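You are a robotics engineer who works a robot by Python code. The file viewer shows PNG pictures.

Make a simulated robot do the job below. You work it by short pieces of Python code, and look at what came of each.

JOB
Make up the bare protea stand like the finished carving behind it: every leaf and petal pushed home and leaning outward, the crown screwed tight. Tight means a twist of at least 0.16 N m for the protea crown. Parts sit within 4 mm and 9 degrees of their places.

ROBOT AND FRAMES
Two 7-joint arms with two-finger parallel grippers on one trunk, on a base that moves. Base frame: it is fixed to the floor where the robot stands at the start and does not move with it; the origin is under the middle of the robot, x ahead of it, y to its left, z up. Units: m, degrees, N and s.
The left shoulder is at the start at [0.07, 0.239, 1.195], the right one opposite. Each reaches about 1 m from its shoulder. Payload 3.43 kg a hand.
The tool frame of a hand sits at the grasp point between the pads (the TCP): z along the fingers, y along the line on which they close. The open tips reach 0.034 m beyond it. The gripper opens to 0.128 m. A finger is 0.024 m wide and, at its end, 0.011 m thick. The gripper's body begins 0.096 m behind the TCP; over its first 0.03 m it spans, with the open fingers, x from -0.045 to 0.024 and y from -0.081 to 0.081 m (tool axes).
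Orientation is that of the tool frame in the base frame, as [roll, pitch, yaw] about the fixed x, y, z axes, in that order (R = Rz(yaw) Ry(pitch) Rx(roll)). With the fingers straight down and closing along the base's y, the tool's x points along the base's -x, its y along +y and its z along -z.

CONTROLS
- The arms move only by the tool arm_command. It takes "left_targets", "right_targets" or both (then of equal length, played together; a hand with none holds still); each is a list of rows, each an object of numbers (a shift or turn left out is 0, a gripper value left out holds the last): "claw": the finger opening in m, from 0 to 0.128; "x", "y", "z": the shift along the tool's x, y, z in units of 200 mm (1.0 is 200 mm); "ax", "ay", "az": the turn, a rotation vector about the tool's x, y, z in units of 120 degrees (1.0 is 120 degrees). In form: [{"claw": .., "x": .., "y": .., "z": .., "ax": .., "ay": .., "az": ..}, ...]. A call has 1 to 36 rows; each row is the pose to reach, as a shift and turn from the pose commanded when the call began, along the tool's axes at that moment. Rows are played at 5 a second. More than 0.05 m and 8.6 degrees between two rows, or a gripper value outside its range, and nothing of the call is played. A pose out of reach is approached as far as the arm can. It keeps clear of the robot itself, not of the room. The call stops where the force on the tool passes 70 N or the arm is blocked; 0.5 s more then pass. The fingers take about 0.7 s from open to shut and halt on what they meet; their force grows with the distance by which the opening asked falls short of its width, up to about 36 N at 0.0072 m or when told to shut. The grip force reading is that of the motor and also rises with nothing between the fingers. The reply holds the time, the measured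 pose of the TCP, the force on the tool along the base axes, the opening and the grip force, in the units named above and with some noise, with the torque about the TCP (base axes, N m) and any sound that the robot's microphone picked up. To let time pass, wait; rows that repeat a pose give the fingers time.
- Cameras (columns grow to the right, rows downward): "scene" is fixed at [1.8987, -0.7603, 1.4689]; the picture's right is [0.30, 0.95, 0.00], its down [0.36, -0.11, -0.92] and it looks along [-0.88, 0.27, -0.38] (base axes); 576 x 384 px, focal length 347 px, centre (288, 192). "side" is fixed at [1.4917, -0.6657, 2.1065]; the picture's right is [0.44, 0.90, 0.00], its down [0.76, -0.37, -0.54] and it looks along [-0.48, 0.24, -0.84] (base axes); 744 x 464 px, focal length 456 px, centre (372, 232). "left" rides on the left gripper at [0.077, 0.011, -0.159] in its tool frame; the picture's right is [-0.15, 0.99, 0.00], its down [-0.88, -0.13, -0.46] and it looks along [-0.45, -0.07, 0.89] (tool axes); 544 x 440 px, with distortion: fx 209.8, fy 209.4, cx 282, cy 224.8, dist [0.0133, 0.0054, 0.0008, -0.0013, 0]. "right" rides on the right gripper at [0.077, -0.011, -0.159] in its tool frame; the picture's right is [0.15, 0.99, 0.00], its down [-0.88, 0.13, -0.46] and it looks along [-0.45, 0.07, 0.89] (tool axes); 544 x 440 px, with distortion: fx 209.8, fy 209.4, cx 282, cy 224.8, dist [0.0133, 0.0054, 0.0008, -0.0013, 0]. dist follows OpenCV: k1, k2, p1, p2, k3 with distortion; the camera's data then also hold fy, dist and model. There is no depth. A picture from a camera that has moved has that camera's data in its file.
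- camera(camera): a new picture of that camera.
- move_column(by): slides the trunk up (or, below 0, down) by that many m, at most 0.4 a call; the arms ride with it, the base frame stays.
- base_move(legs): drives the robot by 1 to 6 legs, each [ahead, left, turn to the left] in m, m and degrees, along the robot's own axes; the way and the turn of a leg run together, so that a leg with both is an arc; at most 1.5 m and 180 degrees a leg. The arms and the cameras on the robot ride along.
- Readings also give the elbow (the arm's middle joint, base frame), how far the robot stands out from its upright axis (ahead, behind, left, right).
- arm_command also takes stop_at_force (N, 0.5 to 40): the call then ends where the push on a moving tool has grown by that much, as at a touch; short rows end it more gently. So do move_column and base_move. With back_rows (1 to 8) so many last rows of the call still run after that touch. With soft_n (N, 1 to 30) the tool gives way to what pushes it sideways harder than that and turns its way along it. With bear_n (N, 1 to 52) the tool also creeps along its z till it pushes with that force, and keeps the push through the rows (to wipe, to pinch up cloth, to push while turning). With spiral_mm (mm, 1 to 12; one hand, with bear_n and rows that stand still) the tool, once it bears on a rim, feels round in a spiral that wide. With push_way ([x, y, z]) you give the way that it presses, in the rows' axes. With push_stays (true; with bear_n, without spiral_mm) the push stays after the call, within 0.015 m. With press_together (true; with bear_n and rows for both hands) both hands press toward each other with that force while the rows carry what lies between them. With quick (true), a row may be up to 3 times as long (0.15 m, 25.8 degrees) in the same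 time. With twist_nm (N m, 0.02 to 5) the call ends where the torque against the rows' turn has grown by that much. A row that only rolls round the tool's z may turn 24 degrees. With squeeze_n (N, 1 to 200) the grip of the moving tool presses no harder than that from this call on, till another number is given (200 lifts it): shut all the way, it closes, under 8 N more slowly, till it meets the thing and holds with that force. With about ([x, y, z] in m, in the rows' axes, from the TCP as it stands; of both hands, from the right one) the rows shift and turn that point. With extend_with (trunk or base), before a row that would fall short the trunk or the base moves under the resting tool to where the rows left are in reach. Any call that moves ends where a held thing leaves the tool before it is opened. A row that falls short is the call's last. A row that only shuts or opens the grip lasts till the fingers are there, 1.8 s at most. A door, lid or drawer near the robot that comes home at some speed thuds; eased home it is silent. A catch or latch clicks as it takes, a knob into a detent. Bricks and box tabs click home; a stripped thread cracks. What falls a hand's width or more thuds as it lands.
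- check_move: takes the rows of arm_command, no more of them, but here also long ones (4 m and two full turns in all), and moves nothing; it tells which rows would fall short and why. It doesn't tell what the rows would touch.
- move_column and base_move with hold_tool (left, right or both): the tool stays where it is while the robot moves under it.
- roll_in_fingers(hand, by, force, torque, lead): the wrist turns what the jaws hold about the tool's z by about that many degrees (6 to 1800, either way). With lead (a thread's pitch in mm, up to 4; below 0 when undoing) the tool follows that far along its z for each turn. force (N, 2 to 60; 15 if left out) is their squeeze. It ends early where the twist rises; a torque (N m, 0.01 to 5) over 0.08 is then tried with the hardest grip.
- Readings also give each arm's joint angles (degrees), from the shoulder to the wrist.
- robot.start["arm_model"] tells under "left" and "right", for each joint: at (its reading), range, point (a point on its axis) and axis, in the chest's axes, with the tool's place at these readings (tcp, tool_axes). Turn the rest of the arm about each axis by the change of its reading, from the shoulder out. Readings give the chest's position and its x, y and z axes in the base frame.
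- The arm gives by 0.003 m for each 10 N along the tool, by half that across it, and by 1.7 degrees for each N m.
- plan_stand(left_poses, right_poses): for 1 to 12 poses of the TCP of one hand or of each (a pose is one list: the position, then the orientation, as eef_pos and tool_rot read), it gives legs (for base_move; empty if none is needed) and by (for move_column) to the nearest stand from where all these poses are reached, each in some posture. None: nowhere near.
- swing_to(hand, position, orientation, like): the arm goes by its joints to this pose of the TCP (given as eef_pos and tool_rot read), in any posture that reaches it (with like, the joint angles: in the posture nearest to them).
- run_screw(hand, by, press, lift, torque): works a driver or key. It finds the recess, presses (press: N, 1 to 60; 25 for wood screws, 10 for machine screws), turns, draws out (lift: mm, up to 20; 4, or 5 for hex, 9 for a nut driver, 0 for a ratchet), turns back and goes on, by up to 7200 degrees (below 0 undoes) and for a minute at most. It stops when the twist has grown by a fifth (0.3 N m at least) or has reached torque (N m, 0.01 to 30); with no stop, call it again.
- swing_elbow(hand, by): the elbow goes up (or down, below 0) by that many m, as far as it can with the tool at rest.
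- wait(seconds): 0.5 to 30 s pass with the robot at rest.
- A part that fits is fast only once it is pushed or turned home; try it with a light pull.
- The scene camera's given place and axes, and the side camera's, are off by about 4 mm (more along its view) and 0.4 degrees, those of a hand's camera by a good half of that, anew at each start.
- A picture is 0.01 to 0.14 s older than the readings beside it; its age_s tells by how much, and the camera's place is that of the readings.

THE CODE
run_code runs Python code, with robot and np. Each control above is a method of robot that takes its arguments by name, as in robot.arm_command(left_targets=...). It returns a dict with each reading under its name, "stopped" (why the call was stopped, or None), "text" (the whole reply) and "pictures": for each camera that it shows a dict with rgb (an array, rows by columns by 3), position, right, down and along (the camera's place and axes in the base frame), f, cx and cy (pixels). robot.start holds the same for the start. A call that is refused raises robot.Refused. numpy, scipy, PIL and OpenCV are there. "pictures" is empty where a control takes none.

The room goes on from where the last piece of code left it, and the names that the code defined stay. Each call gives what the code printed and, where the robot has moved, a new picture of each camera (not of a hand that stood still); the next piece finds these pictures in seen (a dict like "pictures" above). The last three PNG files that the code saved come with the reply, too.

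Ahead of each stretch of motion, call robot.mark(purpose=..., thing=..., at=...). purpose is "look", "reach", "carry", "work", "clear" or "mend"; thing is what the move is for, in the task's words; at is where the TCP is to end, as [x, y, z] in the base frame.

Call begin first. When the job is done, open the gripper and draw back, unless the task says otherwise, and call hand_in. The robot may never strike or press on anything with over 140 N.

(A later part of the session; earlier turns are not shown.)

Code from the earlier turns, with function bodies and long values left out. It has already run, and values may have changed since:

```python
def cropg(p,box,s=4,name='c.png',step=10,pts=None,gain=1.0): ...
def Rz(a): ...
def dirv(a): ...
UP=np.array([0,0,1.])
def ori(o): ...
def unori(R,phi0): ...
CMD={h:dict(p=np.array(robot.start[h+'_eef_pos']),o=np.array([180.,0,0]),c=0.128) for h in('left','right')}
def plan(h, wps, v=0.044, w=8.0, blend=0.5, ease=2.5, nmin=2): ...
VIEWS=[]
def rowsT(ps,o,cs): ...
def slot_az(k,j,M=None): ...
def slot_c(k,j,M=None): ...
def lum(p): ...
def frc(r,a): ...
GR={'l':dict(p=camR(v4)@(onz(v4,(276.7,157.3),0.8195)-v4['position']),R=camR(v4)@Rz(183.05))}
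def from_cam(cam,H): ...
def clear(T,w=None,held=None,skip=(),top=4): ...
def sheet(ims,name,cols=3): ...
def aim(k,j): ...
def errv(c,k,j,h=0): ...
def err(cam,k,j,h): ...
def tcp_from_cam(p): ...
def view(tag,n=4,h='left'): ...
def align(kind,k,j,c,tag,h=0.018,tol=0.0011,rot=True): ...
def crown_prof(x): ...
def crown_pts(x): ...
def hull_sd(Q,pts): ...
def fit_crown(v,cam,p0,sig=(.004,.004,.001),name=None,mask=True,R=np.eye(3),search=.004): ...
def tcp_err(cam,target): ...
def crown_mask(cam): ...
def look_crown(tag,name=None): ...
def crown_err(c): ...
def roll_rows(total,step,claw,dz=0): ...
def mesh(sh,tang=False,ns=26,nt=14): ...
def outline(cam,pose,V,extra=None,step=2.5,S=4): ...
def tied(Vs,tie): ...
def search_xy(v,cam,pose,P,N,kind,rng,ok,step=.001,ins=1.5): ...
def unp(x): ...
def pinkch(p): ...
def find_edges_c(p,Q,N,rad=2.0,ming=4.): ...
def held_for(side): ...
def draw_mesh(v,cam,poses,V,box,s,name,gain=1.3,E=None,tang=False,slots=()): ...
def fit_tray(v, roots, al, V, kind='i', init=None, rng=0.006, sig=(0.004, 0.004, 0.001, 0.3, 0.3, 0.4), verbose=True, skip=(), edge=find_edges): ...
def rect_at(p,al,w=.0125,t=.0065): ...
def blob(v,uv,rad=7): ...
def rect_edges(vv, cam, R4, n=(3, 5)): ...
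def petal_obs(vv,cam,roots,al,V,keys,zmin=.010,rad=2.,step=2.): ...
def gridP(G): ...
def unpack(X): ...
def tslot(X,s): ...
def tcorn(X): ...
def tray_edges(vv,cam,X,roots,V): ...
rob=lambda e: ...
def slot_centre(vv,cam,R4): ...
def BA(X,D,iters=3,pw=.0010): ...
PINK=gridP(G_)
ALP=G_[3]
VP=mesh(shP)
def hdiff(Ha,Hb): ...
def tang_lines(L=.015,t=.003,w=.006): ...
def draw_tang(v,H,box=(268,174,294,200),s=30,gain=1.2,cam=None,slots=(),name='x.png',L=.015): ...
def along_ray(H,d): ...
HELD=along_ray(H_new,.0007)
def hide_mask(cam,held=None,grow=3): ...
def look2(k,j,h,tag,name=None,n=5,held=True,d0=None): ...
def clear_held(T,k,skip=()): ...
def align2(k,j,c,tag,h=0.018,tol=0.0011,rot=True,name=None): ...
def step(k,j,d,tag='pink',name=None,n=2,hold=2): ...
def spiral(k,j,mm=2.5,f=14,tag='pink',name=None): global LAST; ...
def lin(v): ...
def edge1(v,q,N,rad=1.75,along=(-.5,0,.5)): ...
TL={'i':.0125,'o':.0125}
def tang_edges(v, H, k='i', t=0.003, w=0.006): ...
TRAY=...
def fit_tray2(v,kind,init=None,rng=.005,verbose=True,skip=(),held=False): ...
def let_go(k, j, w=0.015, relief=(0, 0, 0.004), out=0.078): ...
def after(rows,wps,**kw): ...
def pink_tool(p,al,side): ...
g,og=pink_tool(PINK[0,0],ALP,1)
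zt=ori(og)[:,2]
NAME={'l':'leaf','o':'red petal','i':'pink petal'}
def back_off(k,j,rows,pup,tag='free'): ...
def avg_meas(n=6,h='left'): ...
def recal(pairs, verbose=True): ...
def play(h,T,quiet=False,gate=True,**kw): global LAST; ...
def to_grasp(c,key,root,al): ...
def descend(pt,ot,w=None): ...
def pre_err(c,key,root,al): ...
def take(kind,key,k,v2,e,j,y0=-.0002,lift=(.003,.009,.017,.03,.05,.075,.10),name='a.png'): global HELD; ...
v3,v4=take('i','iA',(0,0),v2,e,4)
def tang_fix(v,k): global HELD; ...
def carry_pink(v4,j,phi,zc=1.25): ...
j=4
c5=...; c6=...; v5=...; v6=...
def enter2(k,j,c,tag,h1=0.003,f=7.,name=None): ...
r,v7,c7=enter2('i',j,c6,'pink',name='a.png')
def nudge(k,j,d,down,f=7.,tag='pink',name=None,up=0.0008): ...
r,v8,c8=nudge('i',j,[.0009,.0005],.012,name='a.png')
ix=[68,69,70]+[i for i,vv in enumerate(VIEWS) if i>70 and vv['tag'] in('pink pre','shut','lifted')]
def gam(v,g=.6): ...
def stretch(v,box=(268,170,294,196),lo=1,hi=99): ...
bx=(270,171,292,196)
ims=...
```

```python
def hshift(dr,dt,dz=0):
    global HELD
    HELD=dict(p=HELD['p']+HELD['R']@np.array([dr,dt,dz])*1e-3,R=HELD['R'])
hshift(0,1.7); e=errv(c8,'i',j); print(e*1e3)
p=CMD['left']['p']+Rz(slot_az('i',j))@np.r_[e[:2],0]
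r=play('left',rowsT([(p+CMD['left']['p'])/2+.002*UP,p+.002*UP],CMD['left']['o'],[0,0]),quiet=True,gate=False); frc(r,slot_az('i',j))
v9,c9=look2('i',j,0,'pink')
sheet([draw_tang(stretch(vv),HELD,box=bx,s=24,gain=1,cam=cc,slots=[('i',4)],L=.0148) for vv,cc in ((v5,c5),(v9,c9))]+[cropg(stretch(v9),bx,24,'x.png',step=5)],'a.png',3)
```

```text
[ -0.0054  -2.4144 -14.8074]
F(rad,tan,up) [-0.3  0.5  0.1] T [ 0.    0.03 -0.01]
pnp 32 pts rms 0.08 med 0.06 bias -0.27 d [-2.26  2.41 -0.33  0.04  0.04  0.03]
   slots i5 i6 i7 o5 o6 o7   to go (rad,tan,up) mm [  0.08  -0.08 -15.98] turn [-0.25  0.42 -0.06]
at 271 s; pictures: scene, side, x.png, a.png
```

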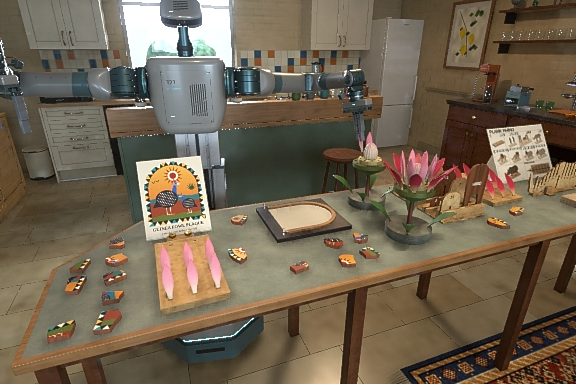

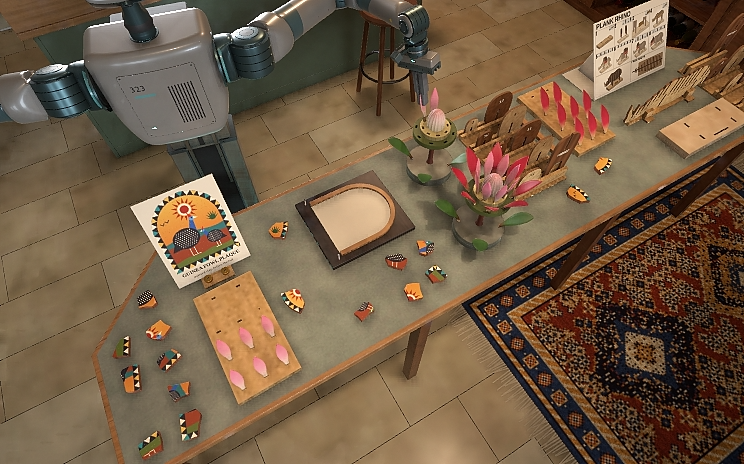

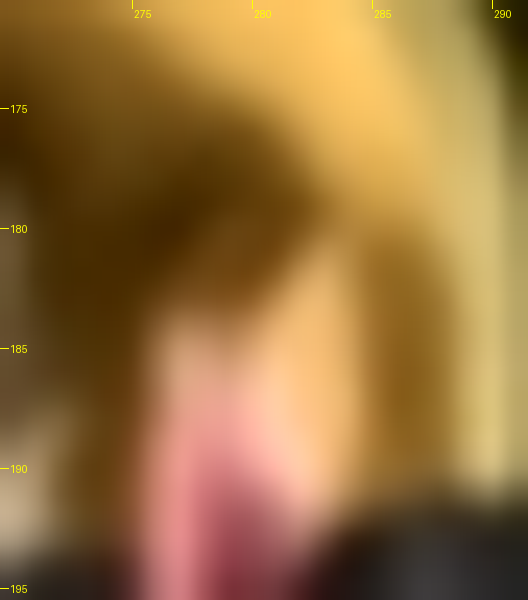

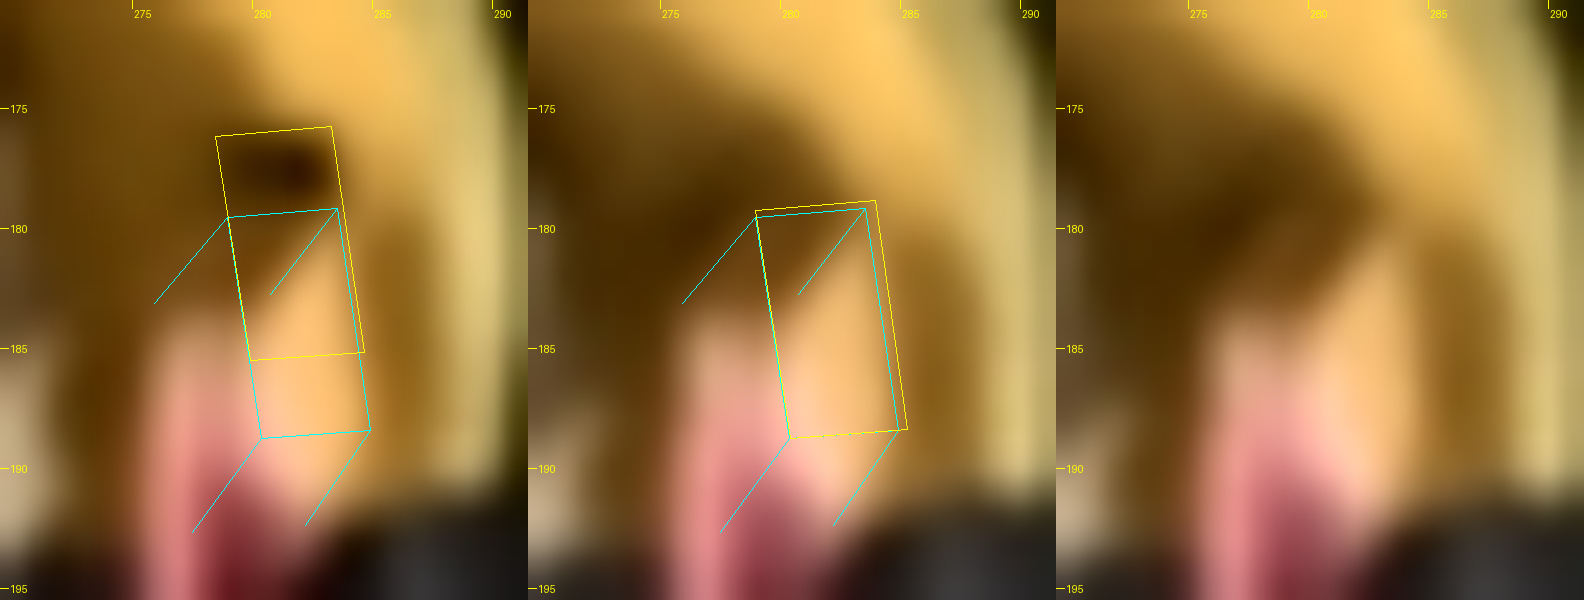

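```python
r,v7,c7=enter2('i',j,c9,'pink')
```

```text
enter:  F(rad,tan,up) [-2.3 -1.2  1.9] T [-0.1   0.23  0.02]
pnp 32 pts rms 0.1 med 0.07 bias -0.28 d [-0.94  1.94 -0.25  0.04  0.02  0.04]
   slots i5 i6 i7 o5 o6 o7   to go (rad,tan,up) mm [ 0.61  0.52 -4.5 ] turn [-0.13 -0.06 -0.09]
at 272 s; pictures: scene, left, side
```

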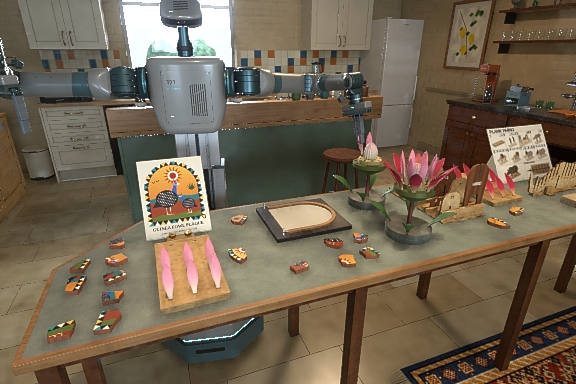

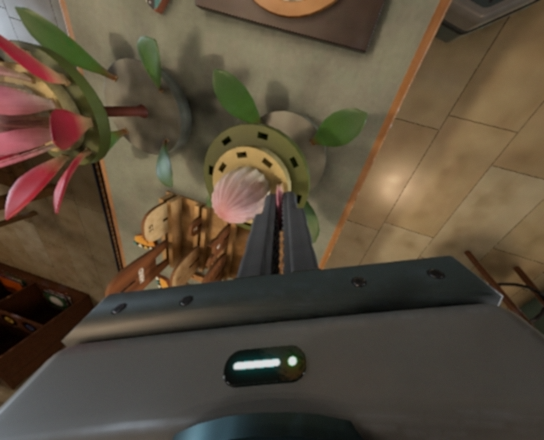

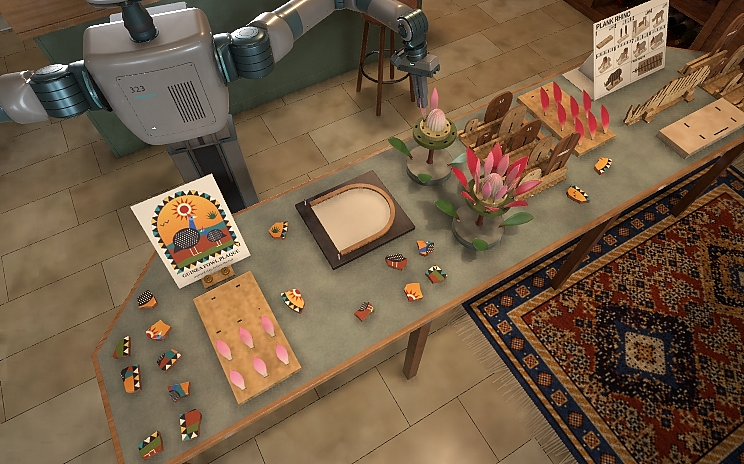

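```python
def lat_force(r,a):
    # side load at the tang, from force and (less noisy) torque
    F=Rz(a).T@np.array(r['left_force']); Tq=Rz(a).T@np.array(r['left_wrist_torque'])
    return np.array([(F[0]+2*(-(Tq[1]-.0213*F[2])/.09))/3,(F[1]+2*(Tq[0]/.09))/3]),F[2]
def push2(k,j,r,c,tag,home=-.0008,N=14.5,name=None,lean=(0,0)):
    a=slot_az(k,j); fl,fz=lat_force(r,a); h0=-errv(c,k,j)[2]; tot=h0-home+.00053*(N-max(fz,0)); n=int(np.ceil(tot/.003)); p=CMD['left']['p']; o=CMD['left']['o']; L=Rz(a)@np.r_[np.clip(fl*.0004,-.002,.002),0]; L2=Rz(a)@np.r_[lean,0]
    ps=[p+L*min(1,(i+1)/2)+L2*(i+1)/n-tot*(i+1)/n*UP for i in range(n)]; ps+=[ps[-1]]*1
    r=play('left',rowsT(ps,o,[0]*len(ps)),stop_at_force=24,quiet=True,gate=False); print('push:',(r['stopped'] or '')[:18],'w',r['left_grip_width'],end=' '); frc(r,a)
    ex=[l for l in r['text'].split('\n') if not l.startswith(('time','left','right','trunk','robot x','stands','chest','stopped'))]
    if ex: print(ex)
    v,c=look2(k,j,0,tag,name=name); return r,v,c
r,v8,c8=push2('i',j,r,c7,'pink',name='a.png')
```

```text
push:  w 0.0047 F(rad,tan,up) [ 0.1 -1.4 12.5] T [-0.03  0.21  0.03]
pnp 35 pts rms 0.1 med 0.07 bias -0.31 d [-1.22  2.23 -0.12  0.05  0.03  0.02]
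   slots i5 i6 i7 o5 o6 o7   to go (rad,tan,up) mm [0.75 0.83 2.31] turn [-0.01 -0.22 -0.15]
at 273 s; pictures: scene, left, side, x.png, a.png
```

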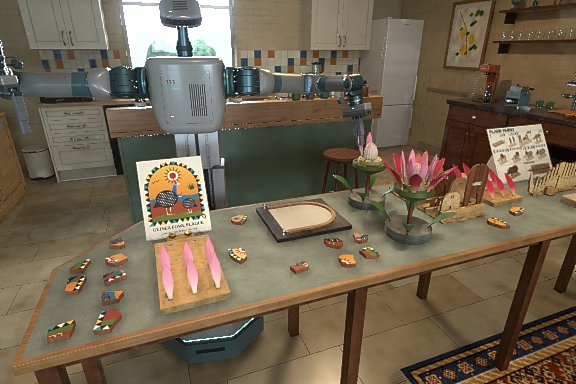

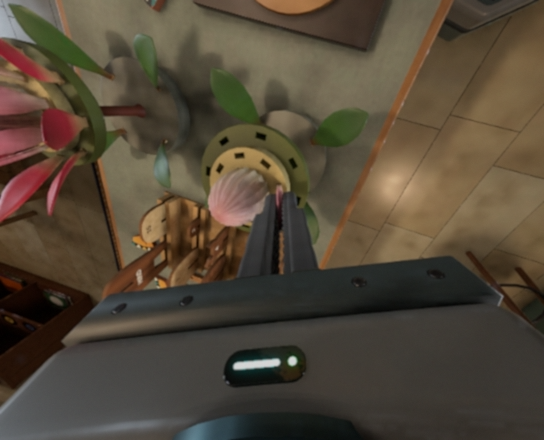

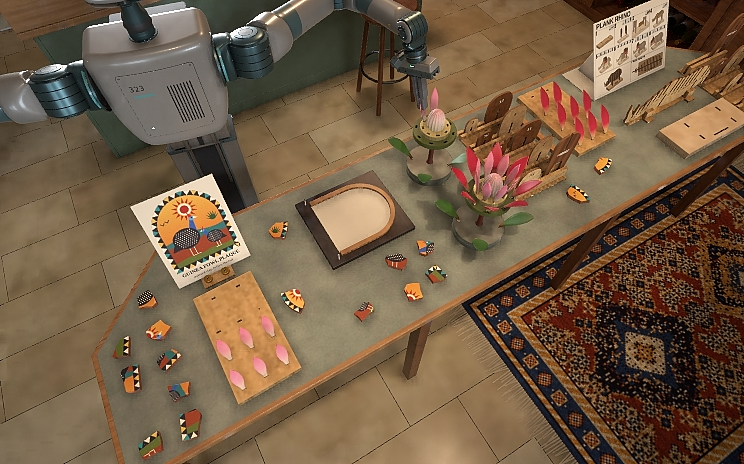

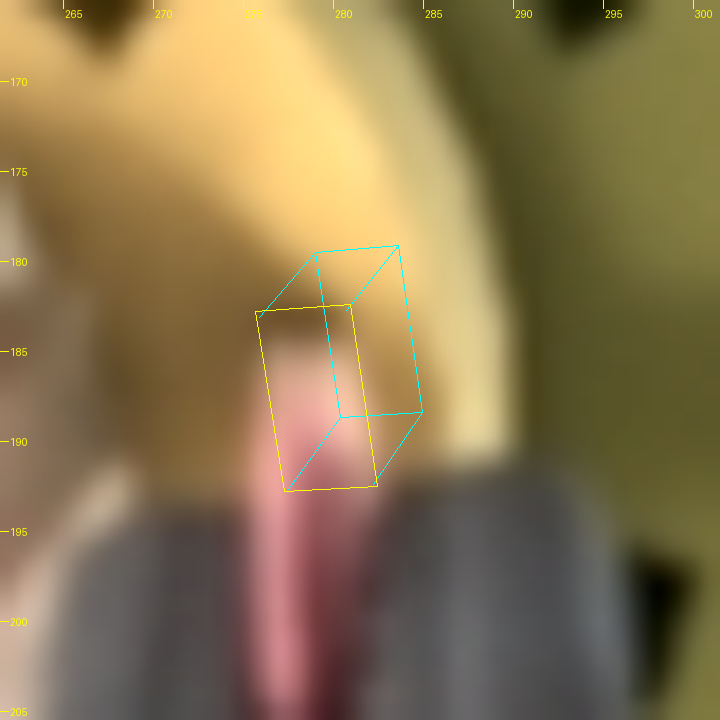

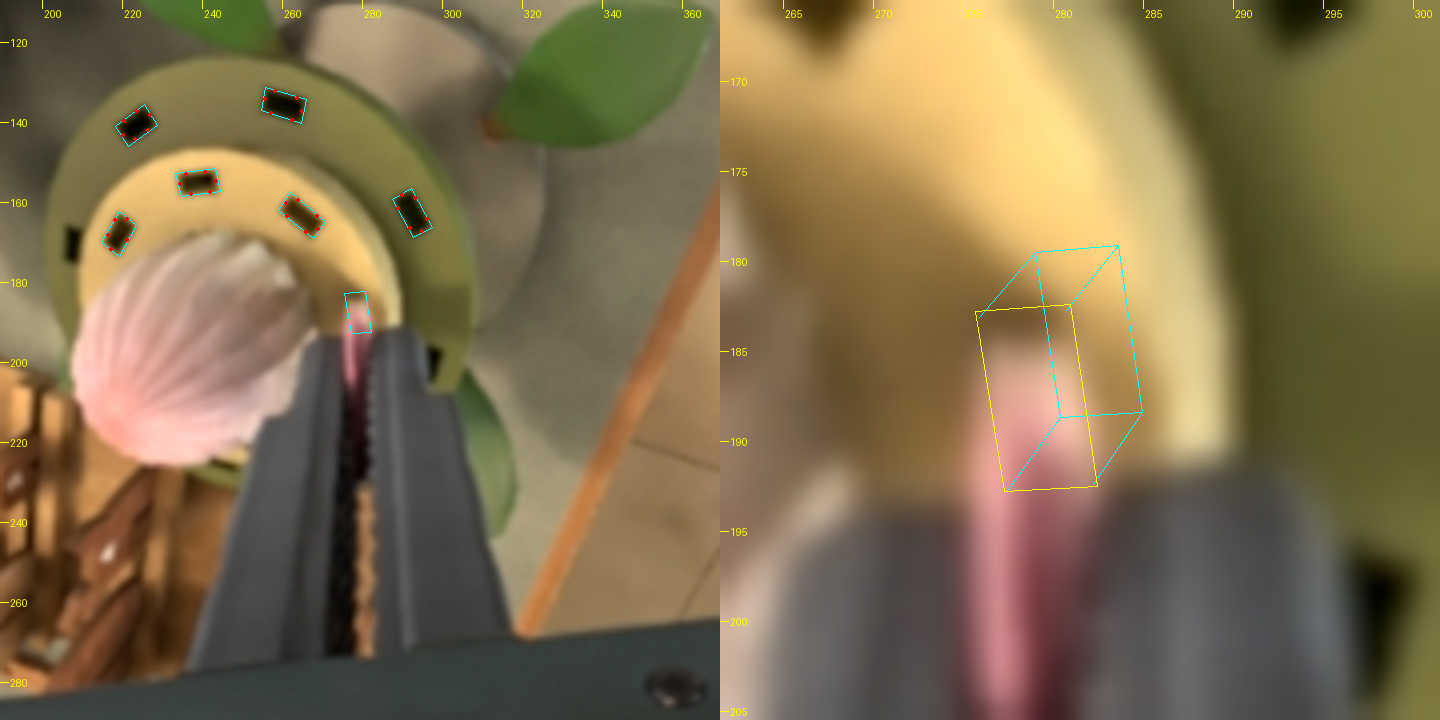

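```python
r,v9,c9=step('i',j,[0,-.0003,-.003],hold=1)
def far_end(v,u=(279,282),rows=(222,244)):
    g=lum(v)[rows[0]:rows[1],u[0]:u[1]+1].mean(1); lo=g[:4].min(); hi=g.max(); d=np.diff(g); i=np.argmax(d[:-1]+d[1:]); w=np.clip(d,0,None)*(np.abs(np.arange(len(d))-i-.5)<2.1); return rows[0]+.5+w@np.arange(len(d))/w.sum()
print([(i,round(far_end(VIEWS[i]),2)) for i in list(range(69,78))+list(range(81,len(VIEWS)))])
sheet([cropg(gam(vv,.8),(268,176,294,242),11,'x.png',step=5) for vv in (VIEWS[77],v6,v7,v8,v9)],'b.png',5)
```

```text
step: None [0. 0. 0.] F(rad,tan,up) [ 0.7 -1.5 19.8] T [-0.11  0.25  0.  ]
pnp 35 pts rms 0.1 med 0.05 bias -0.28 d [-1.85  1.76 -0.75  0.04  0.05 -0.01]
   slots i5 i6 i7 o5 o6 o7   to go (rad,tan,up) mm [0.55 0.67 2.47] turn [ 0.15 -0.51 -0.22]
[(69, np.float64(234.2)), (70, np.float64(234.98)), (71, np.float64(234.93)), (72, np.float64(235.01)), (73, np.float64(235.06)), (74, np.float64(234.94)), (75, np.float64(235.05)), (76, np.float64(235.11)), (77, np.float64(235.1)), (81, np.float64(231.69)), (82, np.float64(231.37)), (83, np.float64(229.94)), (84, np.float64(230.07)), (85, np.float64(230.19)), (86, np.float64(230.08)), (87, np.float64(229.99)), (88, np.float64(230.77)), (89, np.float64(230.22)), (90, np.float64(231.01))]
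at 274 s; pictures: scene, side, x.png, b.png
```

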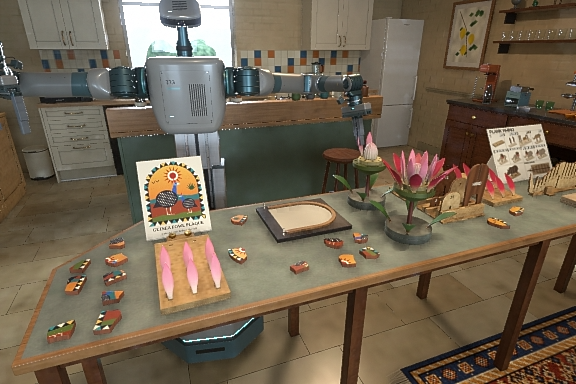

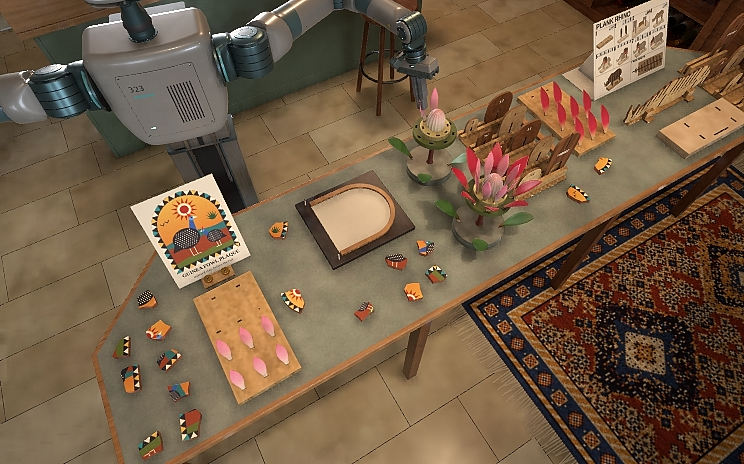

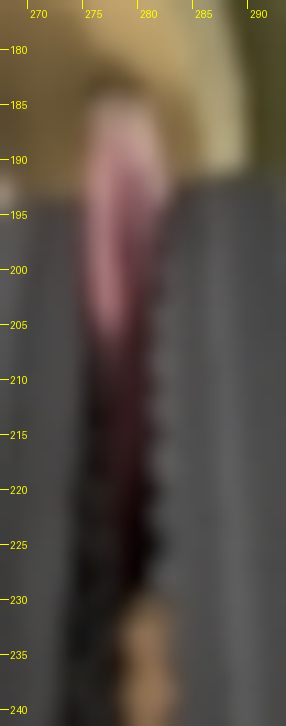

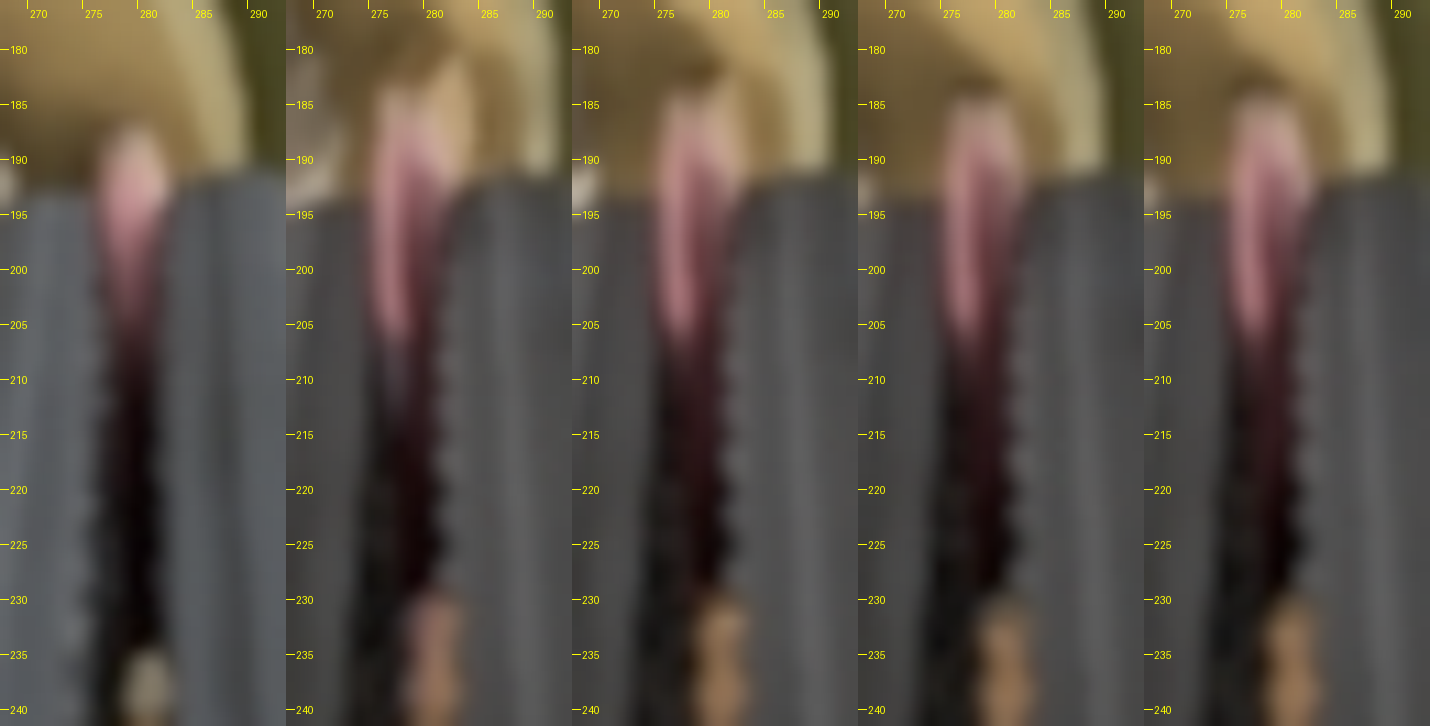

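```python
_view=view
def view(tag,n=4,h='left'):
    p=_view(tag,n,h); p['cmd']=dict(CMD['left']); return p
def cmd_ref(v,cam,H,des,phi):
    # command that brings a thing riding at H to pose des, using the landing error seen in view v
    t,_=tcp_from_cam(cam); cur=from_cam(cam,H); dR=des[1]@cur[1].T; tn=des[0]+dR@(t-cur[0]); Rn=dR@tcp_from_cam(cam)[1]
    Re=ori(v['cmd']['o'])@tcp_from_cam(cam)[1].T
    return tn+v['cmd']['p']-t,unori(Re@Rn,phi)
def home_relief(r,k,j):
    fl,fz=lat_force(r,slot_az(k,j)); return np.r_[np.clip(fl*.0004,-.0015,.0015),max(0,fz)*.00042]
def to_tray(k,key,phi):
    global g,og,zt
    g,og=cmd_ref(REF['tray'],REF['tray']['tcam'],GR[key],(PINK[k],Rz(ALP)),phi); zt=ori(og)[:,2]; p0=CMD['left']['p']; o0=CMD['left']['o']; mix=lambda f_:o0+(og-o0)*f_
    d=np.array([.76,-.27,0])-p0*[1,1,0]; d/=np.linalg.norm(d)
    robot.mark(purpose='reach',thing='pink petal',at=[float(x) for x in g])
    return plan('left',[(p0+.03*UP+.06*d,mix(.08),.018),([.76,-.27,1.19],mix(.45),None),([g[0]*.6+.33,-.56,1.11],mix(.92),None),(g-.125*zt,og,None),(g-.07*zt,og,None)])
REF={}
# the tray reference: the picture after lifting the last petal
v4['cmd']=dict(p=np.array([.8504,-.866,1.0052]),o=np.array([274.9215,-.1521,-14.03]),c=0); fit_tray2(v4,'i',init=v3['td'],rng=.002,held=True); REF['tray']=v4
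rows,pup=let_go('i',4,relief=home_relief(r,'i',4)); vf,cf=back_off('i',4,rows,pup); REF['stand']=vf
draw_mesh(vf,cf,[(slot_c('i',jj)-.0024*UP,Rz(slot_az('i',jj))) for jj in (3,4)],VP,(200,110,340,270),5.5,'a.png',gain=1.4)
T2=to_tray((1,2),'iA',275); print(g,og)
if clear(T2)>.012:
    r=play('left',T2); v=view('pink hover'); c=fit_tray2(v,'i',init=REF['tray']['td']); pre_err(c,'iA',PINK[1,2],ALP)
    draw_mesh(v,c,[(PINK[k],Rz(ALP)) for k in TRAY['i']['left']],VP,(60,20,460,280),3,'b.png',E=v['E'])
```

```text
tray [(130, 0.33), (6, 0.49), (40, 0.2)] d [-0.54  0.91  0.37  0.12  0.03 -0.14]
F(rad,tan,up) [ 1.1 -0.4  0.8] T [0.   0.03 0.03]
pnp 24 pts rms 0.07 med 0.05 bias -0.3 d [-1.09  2.5  -0.11  0.05  0.04  0.02]
   slots i5 i6 i7 o5 o6 o7 
[ 0.9335 -0.7269  0.9036] [275.0332  -0.2704 -14.1265]
clearance mm [('pink(1, 2)/finger', 12), ('i4/finger', 29), ('i3/finger', 52), ('pink(1, 1)/finger', 52)]
t 282.1 stop: None | p [0.9181, -0.728, 0.9743] o [275.21  -0.1  -14.  ] F [0.1, 0.7, -0.3] T [-0.02, -0.01, 0.0] w 0.0179 g 0.0 
   q [72.0, 23.8, -86.7, 102.5, -121.2, 89.6, 1.4] elbow [0.8036, -0.3962, 1.215]
    ["left joints allow a turn about the tool's z of: [180.0, -190.0]"]
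tray [(198, 0.3), (8, 0.63), (60, 0.17)] d [ 0.93  0.1  -0.67  0.22  0.03 -0.18]
tcp to go (tool) mm [-0.68  0.09 71.24] turn [-0.01 -0.21 -0.24]
at 282 s; pictures: scene, left, side, a.png, b.png
```

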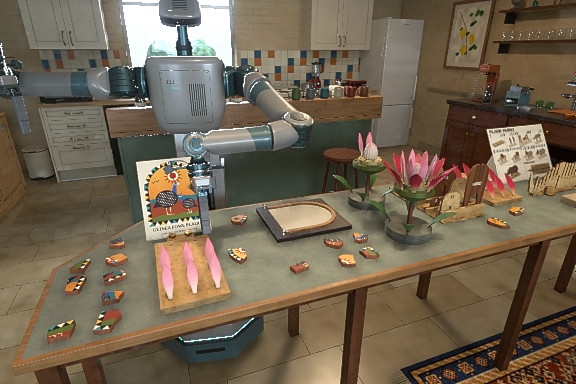

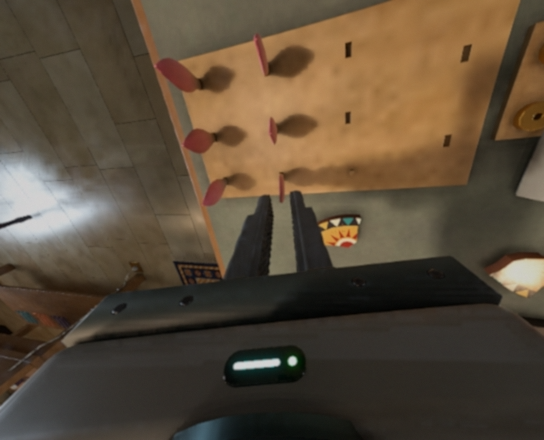

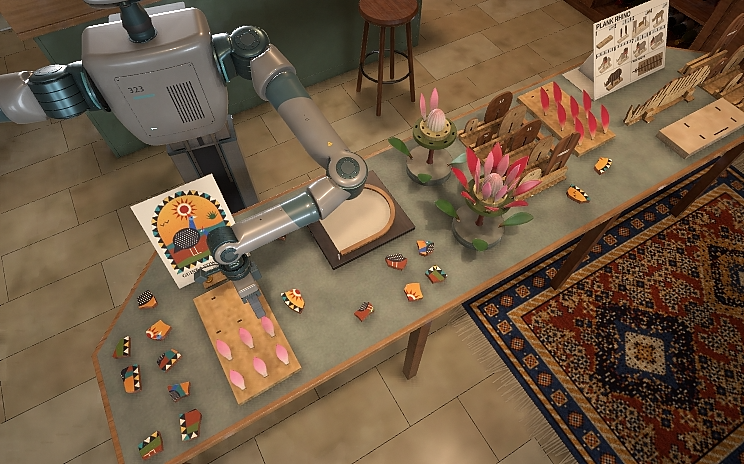

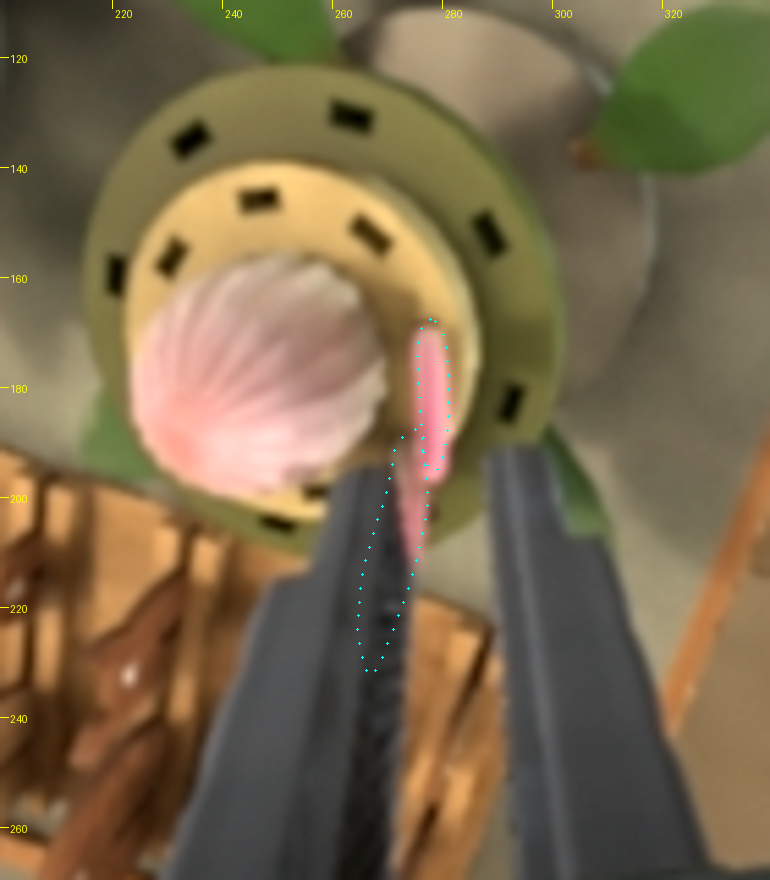

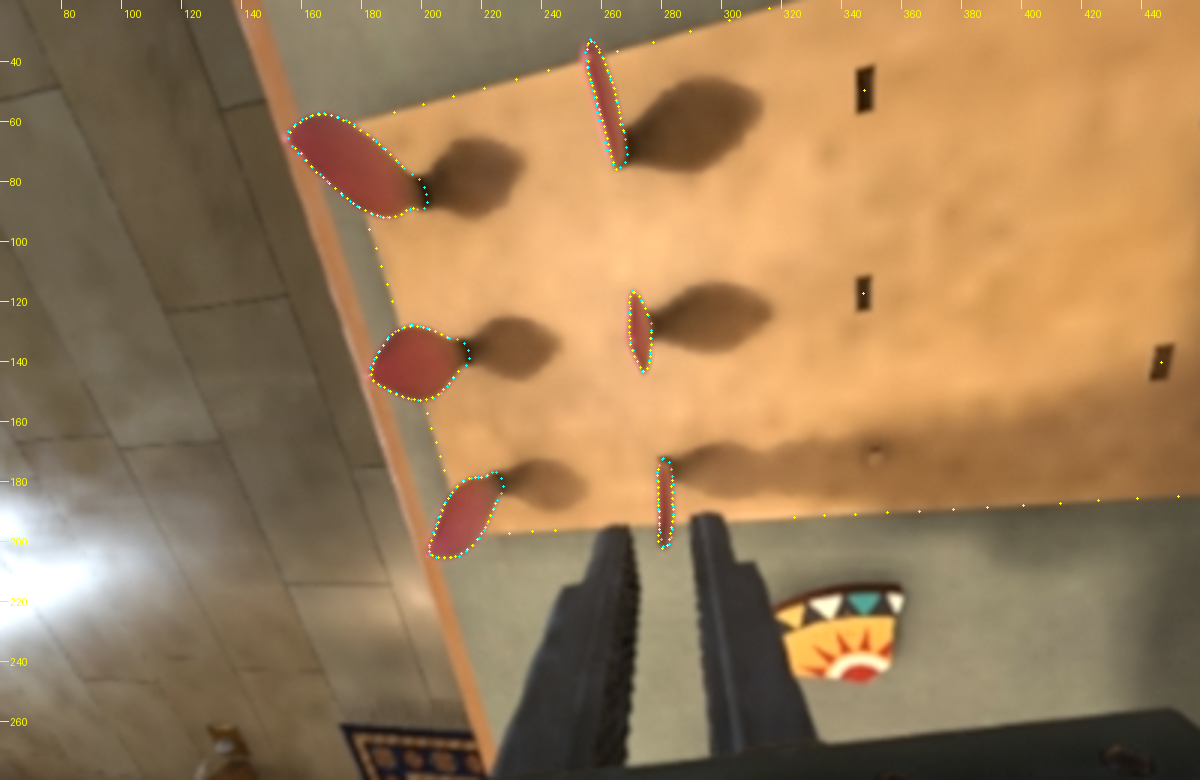

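```python
TL['i']=.0128; TREF={'near':.08,'outer':-.15,'slant':-.2}
k=(1,2); j=5
pt,ot=to_grasp(c,'iA',PINK[k],ALP); r=play('left',descend(pt,ot),quiet=True)
v2=view('pink pre'); c2=fit_tray2(v2,'i',init=v['td'],rng=.002); e=pre_err(c2,'iA',PINK[k],ALP); REF['tray']=v2
if np.abs(e).max()<.003:
    v3,v4=take('i','iA',k,v2,e,j); tang_fix(v4,'i'); print([round(far_end(x),2) for x in (v2,v3,v4)])
```

```text
tray [(316, 0.49), (6, 0.72), (34, 0.24)] d [ 1.57  0.74  0.48  0.27  0.18 -0.13]
tcp to go (tool) mm [ 0.47 -0.51 -0.02] turn [ 0.06 -0.08  0.28]
shut w 0.0044 g 36.1 F(rad,tan,up) [-1.1  1.  -0.7] T [ 0.03 -0.06  0.02]
tray [(275, 0.46), (6, 0.83), (36, 0.28)] d [ 0.62  0.25 -0.46  0.15  0.01 -0.11]
tcp to go (tool) mm [ 0.8  -0.78 -0.03] turn [0.04 0.15 0.27]
  dH (rad,tan,up) mm [-0.97  0.76  0.28] deg [0.04 0.15 0.27]
lifted w 0.0044 None F(rad,tan,up) [ 0.4 -0.2  0.4] T [ 0.05 -0.02  0.01]
   near [0.62 0.67 0.67] 0.34 [0.   0.79]
   outer [-0.04 -0.1  -0.1  -0.09 -0.13] 0.31 [ 0.77 -0.  ]
   slant [0.26 0.27 0.29] 0.35 [-0.56  0.62]
tang fix mm [0.05 0.75] res [-0.01  0.01  0.03]
[np.float64(232.12), np.float64(232.31), np.float64(231.85)]
at 286 s; pictures: scene, left, side, x.png, a.png
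```

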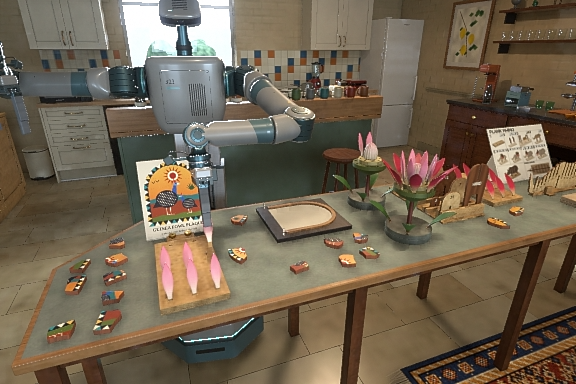

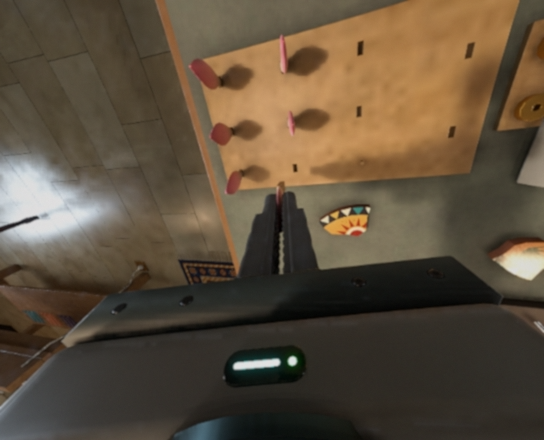

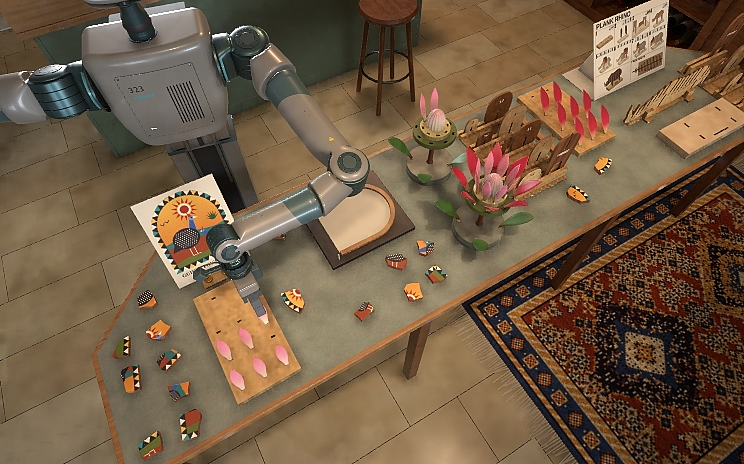

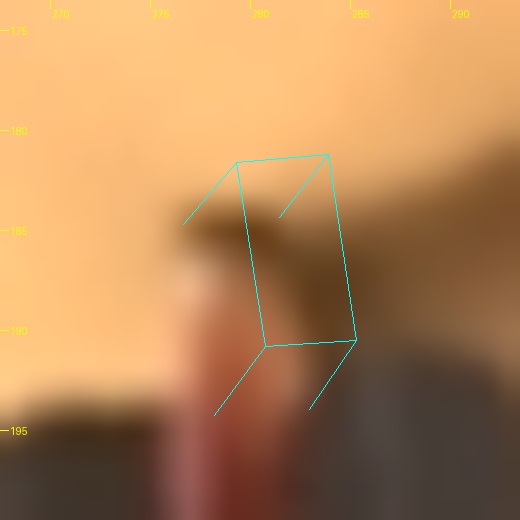

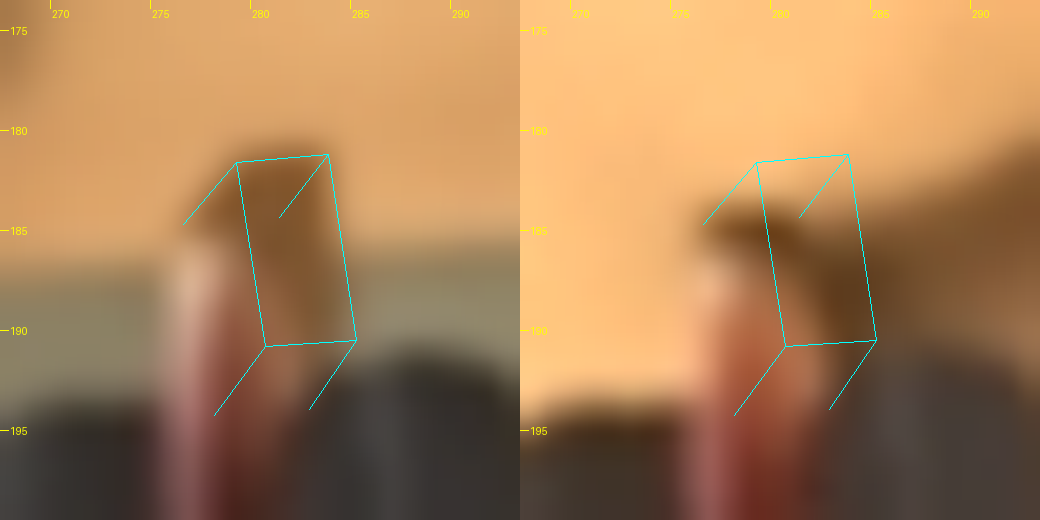

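```python
def carry_pink(j,phi,zc=1.25,h=.024,out=.010,via=None):
    a=slot_az('i',j); R_=REF['stand']; pt,ot=cmd_ref(R_,R_['fit'],HELD,(aim('i',j)+h*UP,Rz(a)),phi); o0=CMD['left']['o']; p0=CMD['left']['p']; mix=lambda f_:o0+(ot-o0)*f_
    top=np.r_[(pt+out*dirv(a))[:2],zc]
    return plan('left',[([p0[0]*.6+.33,-.56,1.12],mix(.15),0),(via or [.745,-.26,zc-.012],mix(.65),0),(top,ot,0),(pt+.028*UP+.002*dirv(a),ot,0),(pt,ot,0)])
def tang_sheet(pairs,k,j,name='a.png',bx=(270,171,292,196)):
    sheet([draw_tang(stretch(vv),HELD,box=bx,s=22,gain=1,cam=cc,slots=[(k,j)],L=TL[k]) for vv,cc in pairs]+[cropg(stretch(vv),bx,22,'x.png',step=5) for vv,cc in pairs],name,2*len(pairs) if len(pairs)<2 else len(pairs))
T=carry_pink(j,341,zc=1.195,out=.025); m1=clear(T,w=.005); m2=clear_held(T,'i')
if m1>.008 and m2>.004:
    r=play('left',T); v5,c5=look2('i',j,.024,'pink over'); print(far_end(v4),far_end(v5)); tang_sheet([(v5,c5)],'i',j)
```

```text
clearance mm [('i4/finger', 22), ('crown/finger', 27), ('i3/finger', 57), ('stand/finger', 72)]
part clearance mm [('crown', 10), ('stand', 13), ('i4', 22)]
t 292.1 stop: None | p [0.5723, -0.0498, 1.1265] o [340.56   0.3  -13.5 ] F [-0.2, -0.2, 0.5] T [0.02, 0.03, 0.02] w 0.0044 g 35.6 
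   q [84.7, 127.9, -84.2, 125.8, -99.6, 86.6, -13.1] elbow [0.2161, -0.0997, 1.3604]
    ["left joints allow a turn about the tool's z of: [160.0, -190.0]"]
pnp 31 pts rms 0.12 med 0.07 bias -0.31 d [-3.29  1.22 -0.08  0.03  0.05  0.03]
   slots i0 i6 i7 o0 o6 o7   to go (rad,tan,up) mm [-3.37 -1.62 -1.73] turn [0.23 0.33 0.25]
231.84945567651633 231.4597438243367
at 292 s; pictures: scene, left, side, x.png, a.png
```

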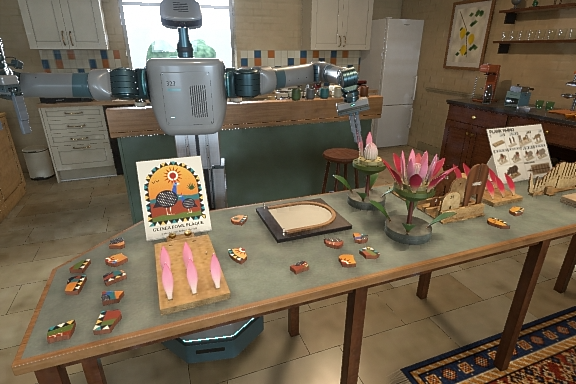

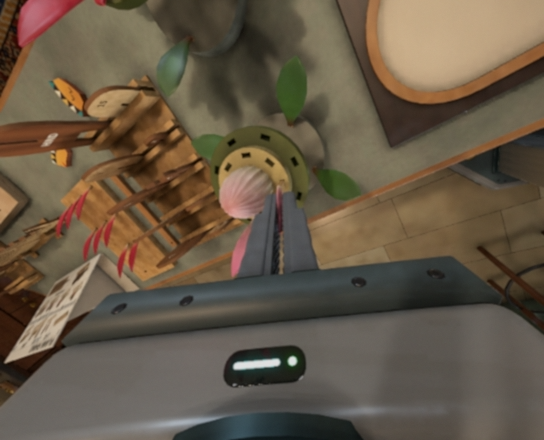

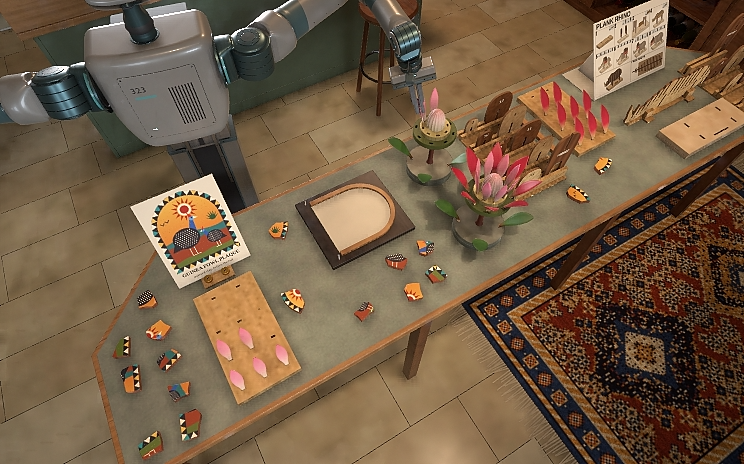

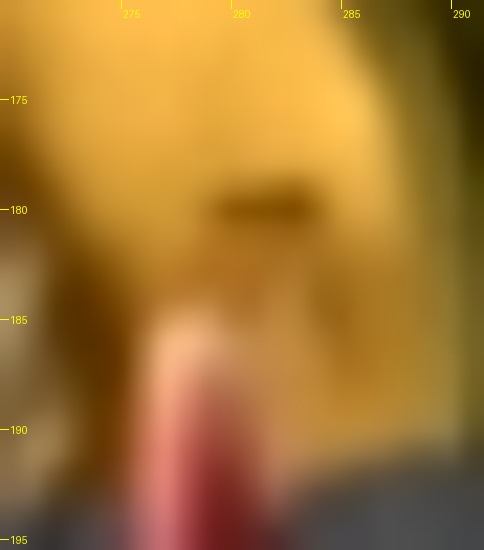

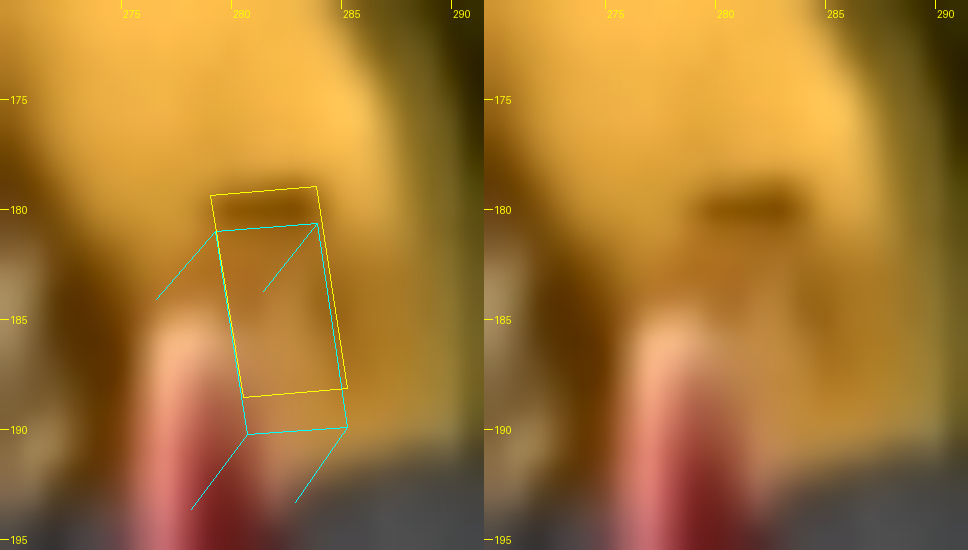

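```python
def insert(k,j,c5,h=.0175,home=-.0022):
    v6,c6=align2(k,j,c5,NAME[k],h=h,tol=.0009)
    robot.mark(purpose='work',thing=NAME[k],at=[float(x) for x in CMD['left']['p']-.019*UP])
    r,v7,c7=enter2(k,j,c6,NAME[k]); tang_sheet([(v6,c6),(v7,c7)],k,j)
    if -errv(c7,k,j)[2]<.0095:
        r,v7,c7=push2(k,j,r,c7,NAME[k],home=home); print('far end',far_end(v6),far_end(v7))
    return r,v7,c7
hshift(0,.3); r,v7,c7=insert('i',j,c5)
```

```text
pnp 32 pts rms 0.11 med 0.06 bias -0.31 d [-2.11  1.35  0.53  0.05  0.04  0.04]
   slots i0 i6 i7 o0 o6 o7   to go (rad,tan,up) mm [ 1.15 -0.43  0.84] turn [-0.22 -0.08 -0.2 ]
enter:  F(rad,tan,up) [ 0.1  0.8 -0.2] T [ 0.01 -0.06  0.02]
pnp 32 pts rms 0.14 med 0.08 bias -0.31 d [-2.71  0.58 -0.05  0.02  0.04  0.03]
   slots i0 i6 i7 o0 o6 o7   to go (rad,tan,up) mm [ 0.14  0.41 -4.12] turn [-0.18 -0.08 -0.24]
push:  w 0.0045 F(rad,tan,up) [-1.2 -0.6 18.7] T [-0.03  0.3   0.1 ]
pnp 33 pts rms 0.12 med 0.07 bias -0.31 d [-2.03  1.18  0.4   0.05  0.03  0.06]
   slots i0 i6 i7 o0 o6 o7   to go (rad,tan,up) mm [0.1  0.32 2.48] turn [-0.24 -1.1  -0.27]
far end 231.3359355638166 230.9840244731475
at 296 s; pictures: scene, left, side, x.png, a.png
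```

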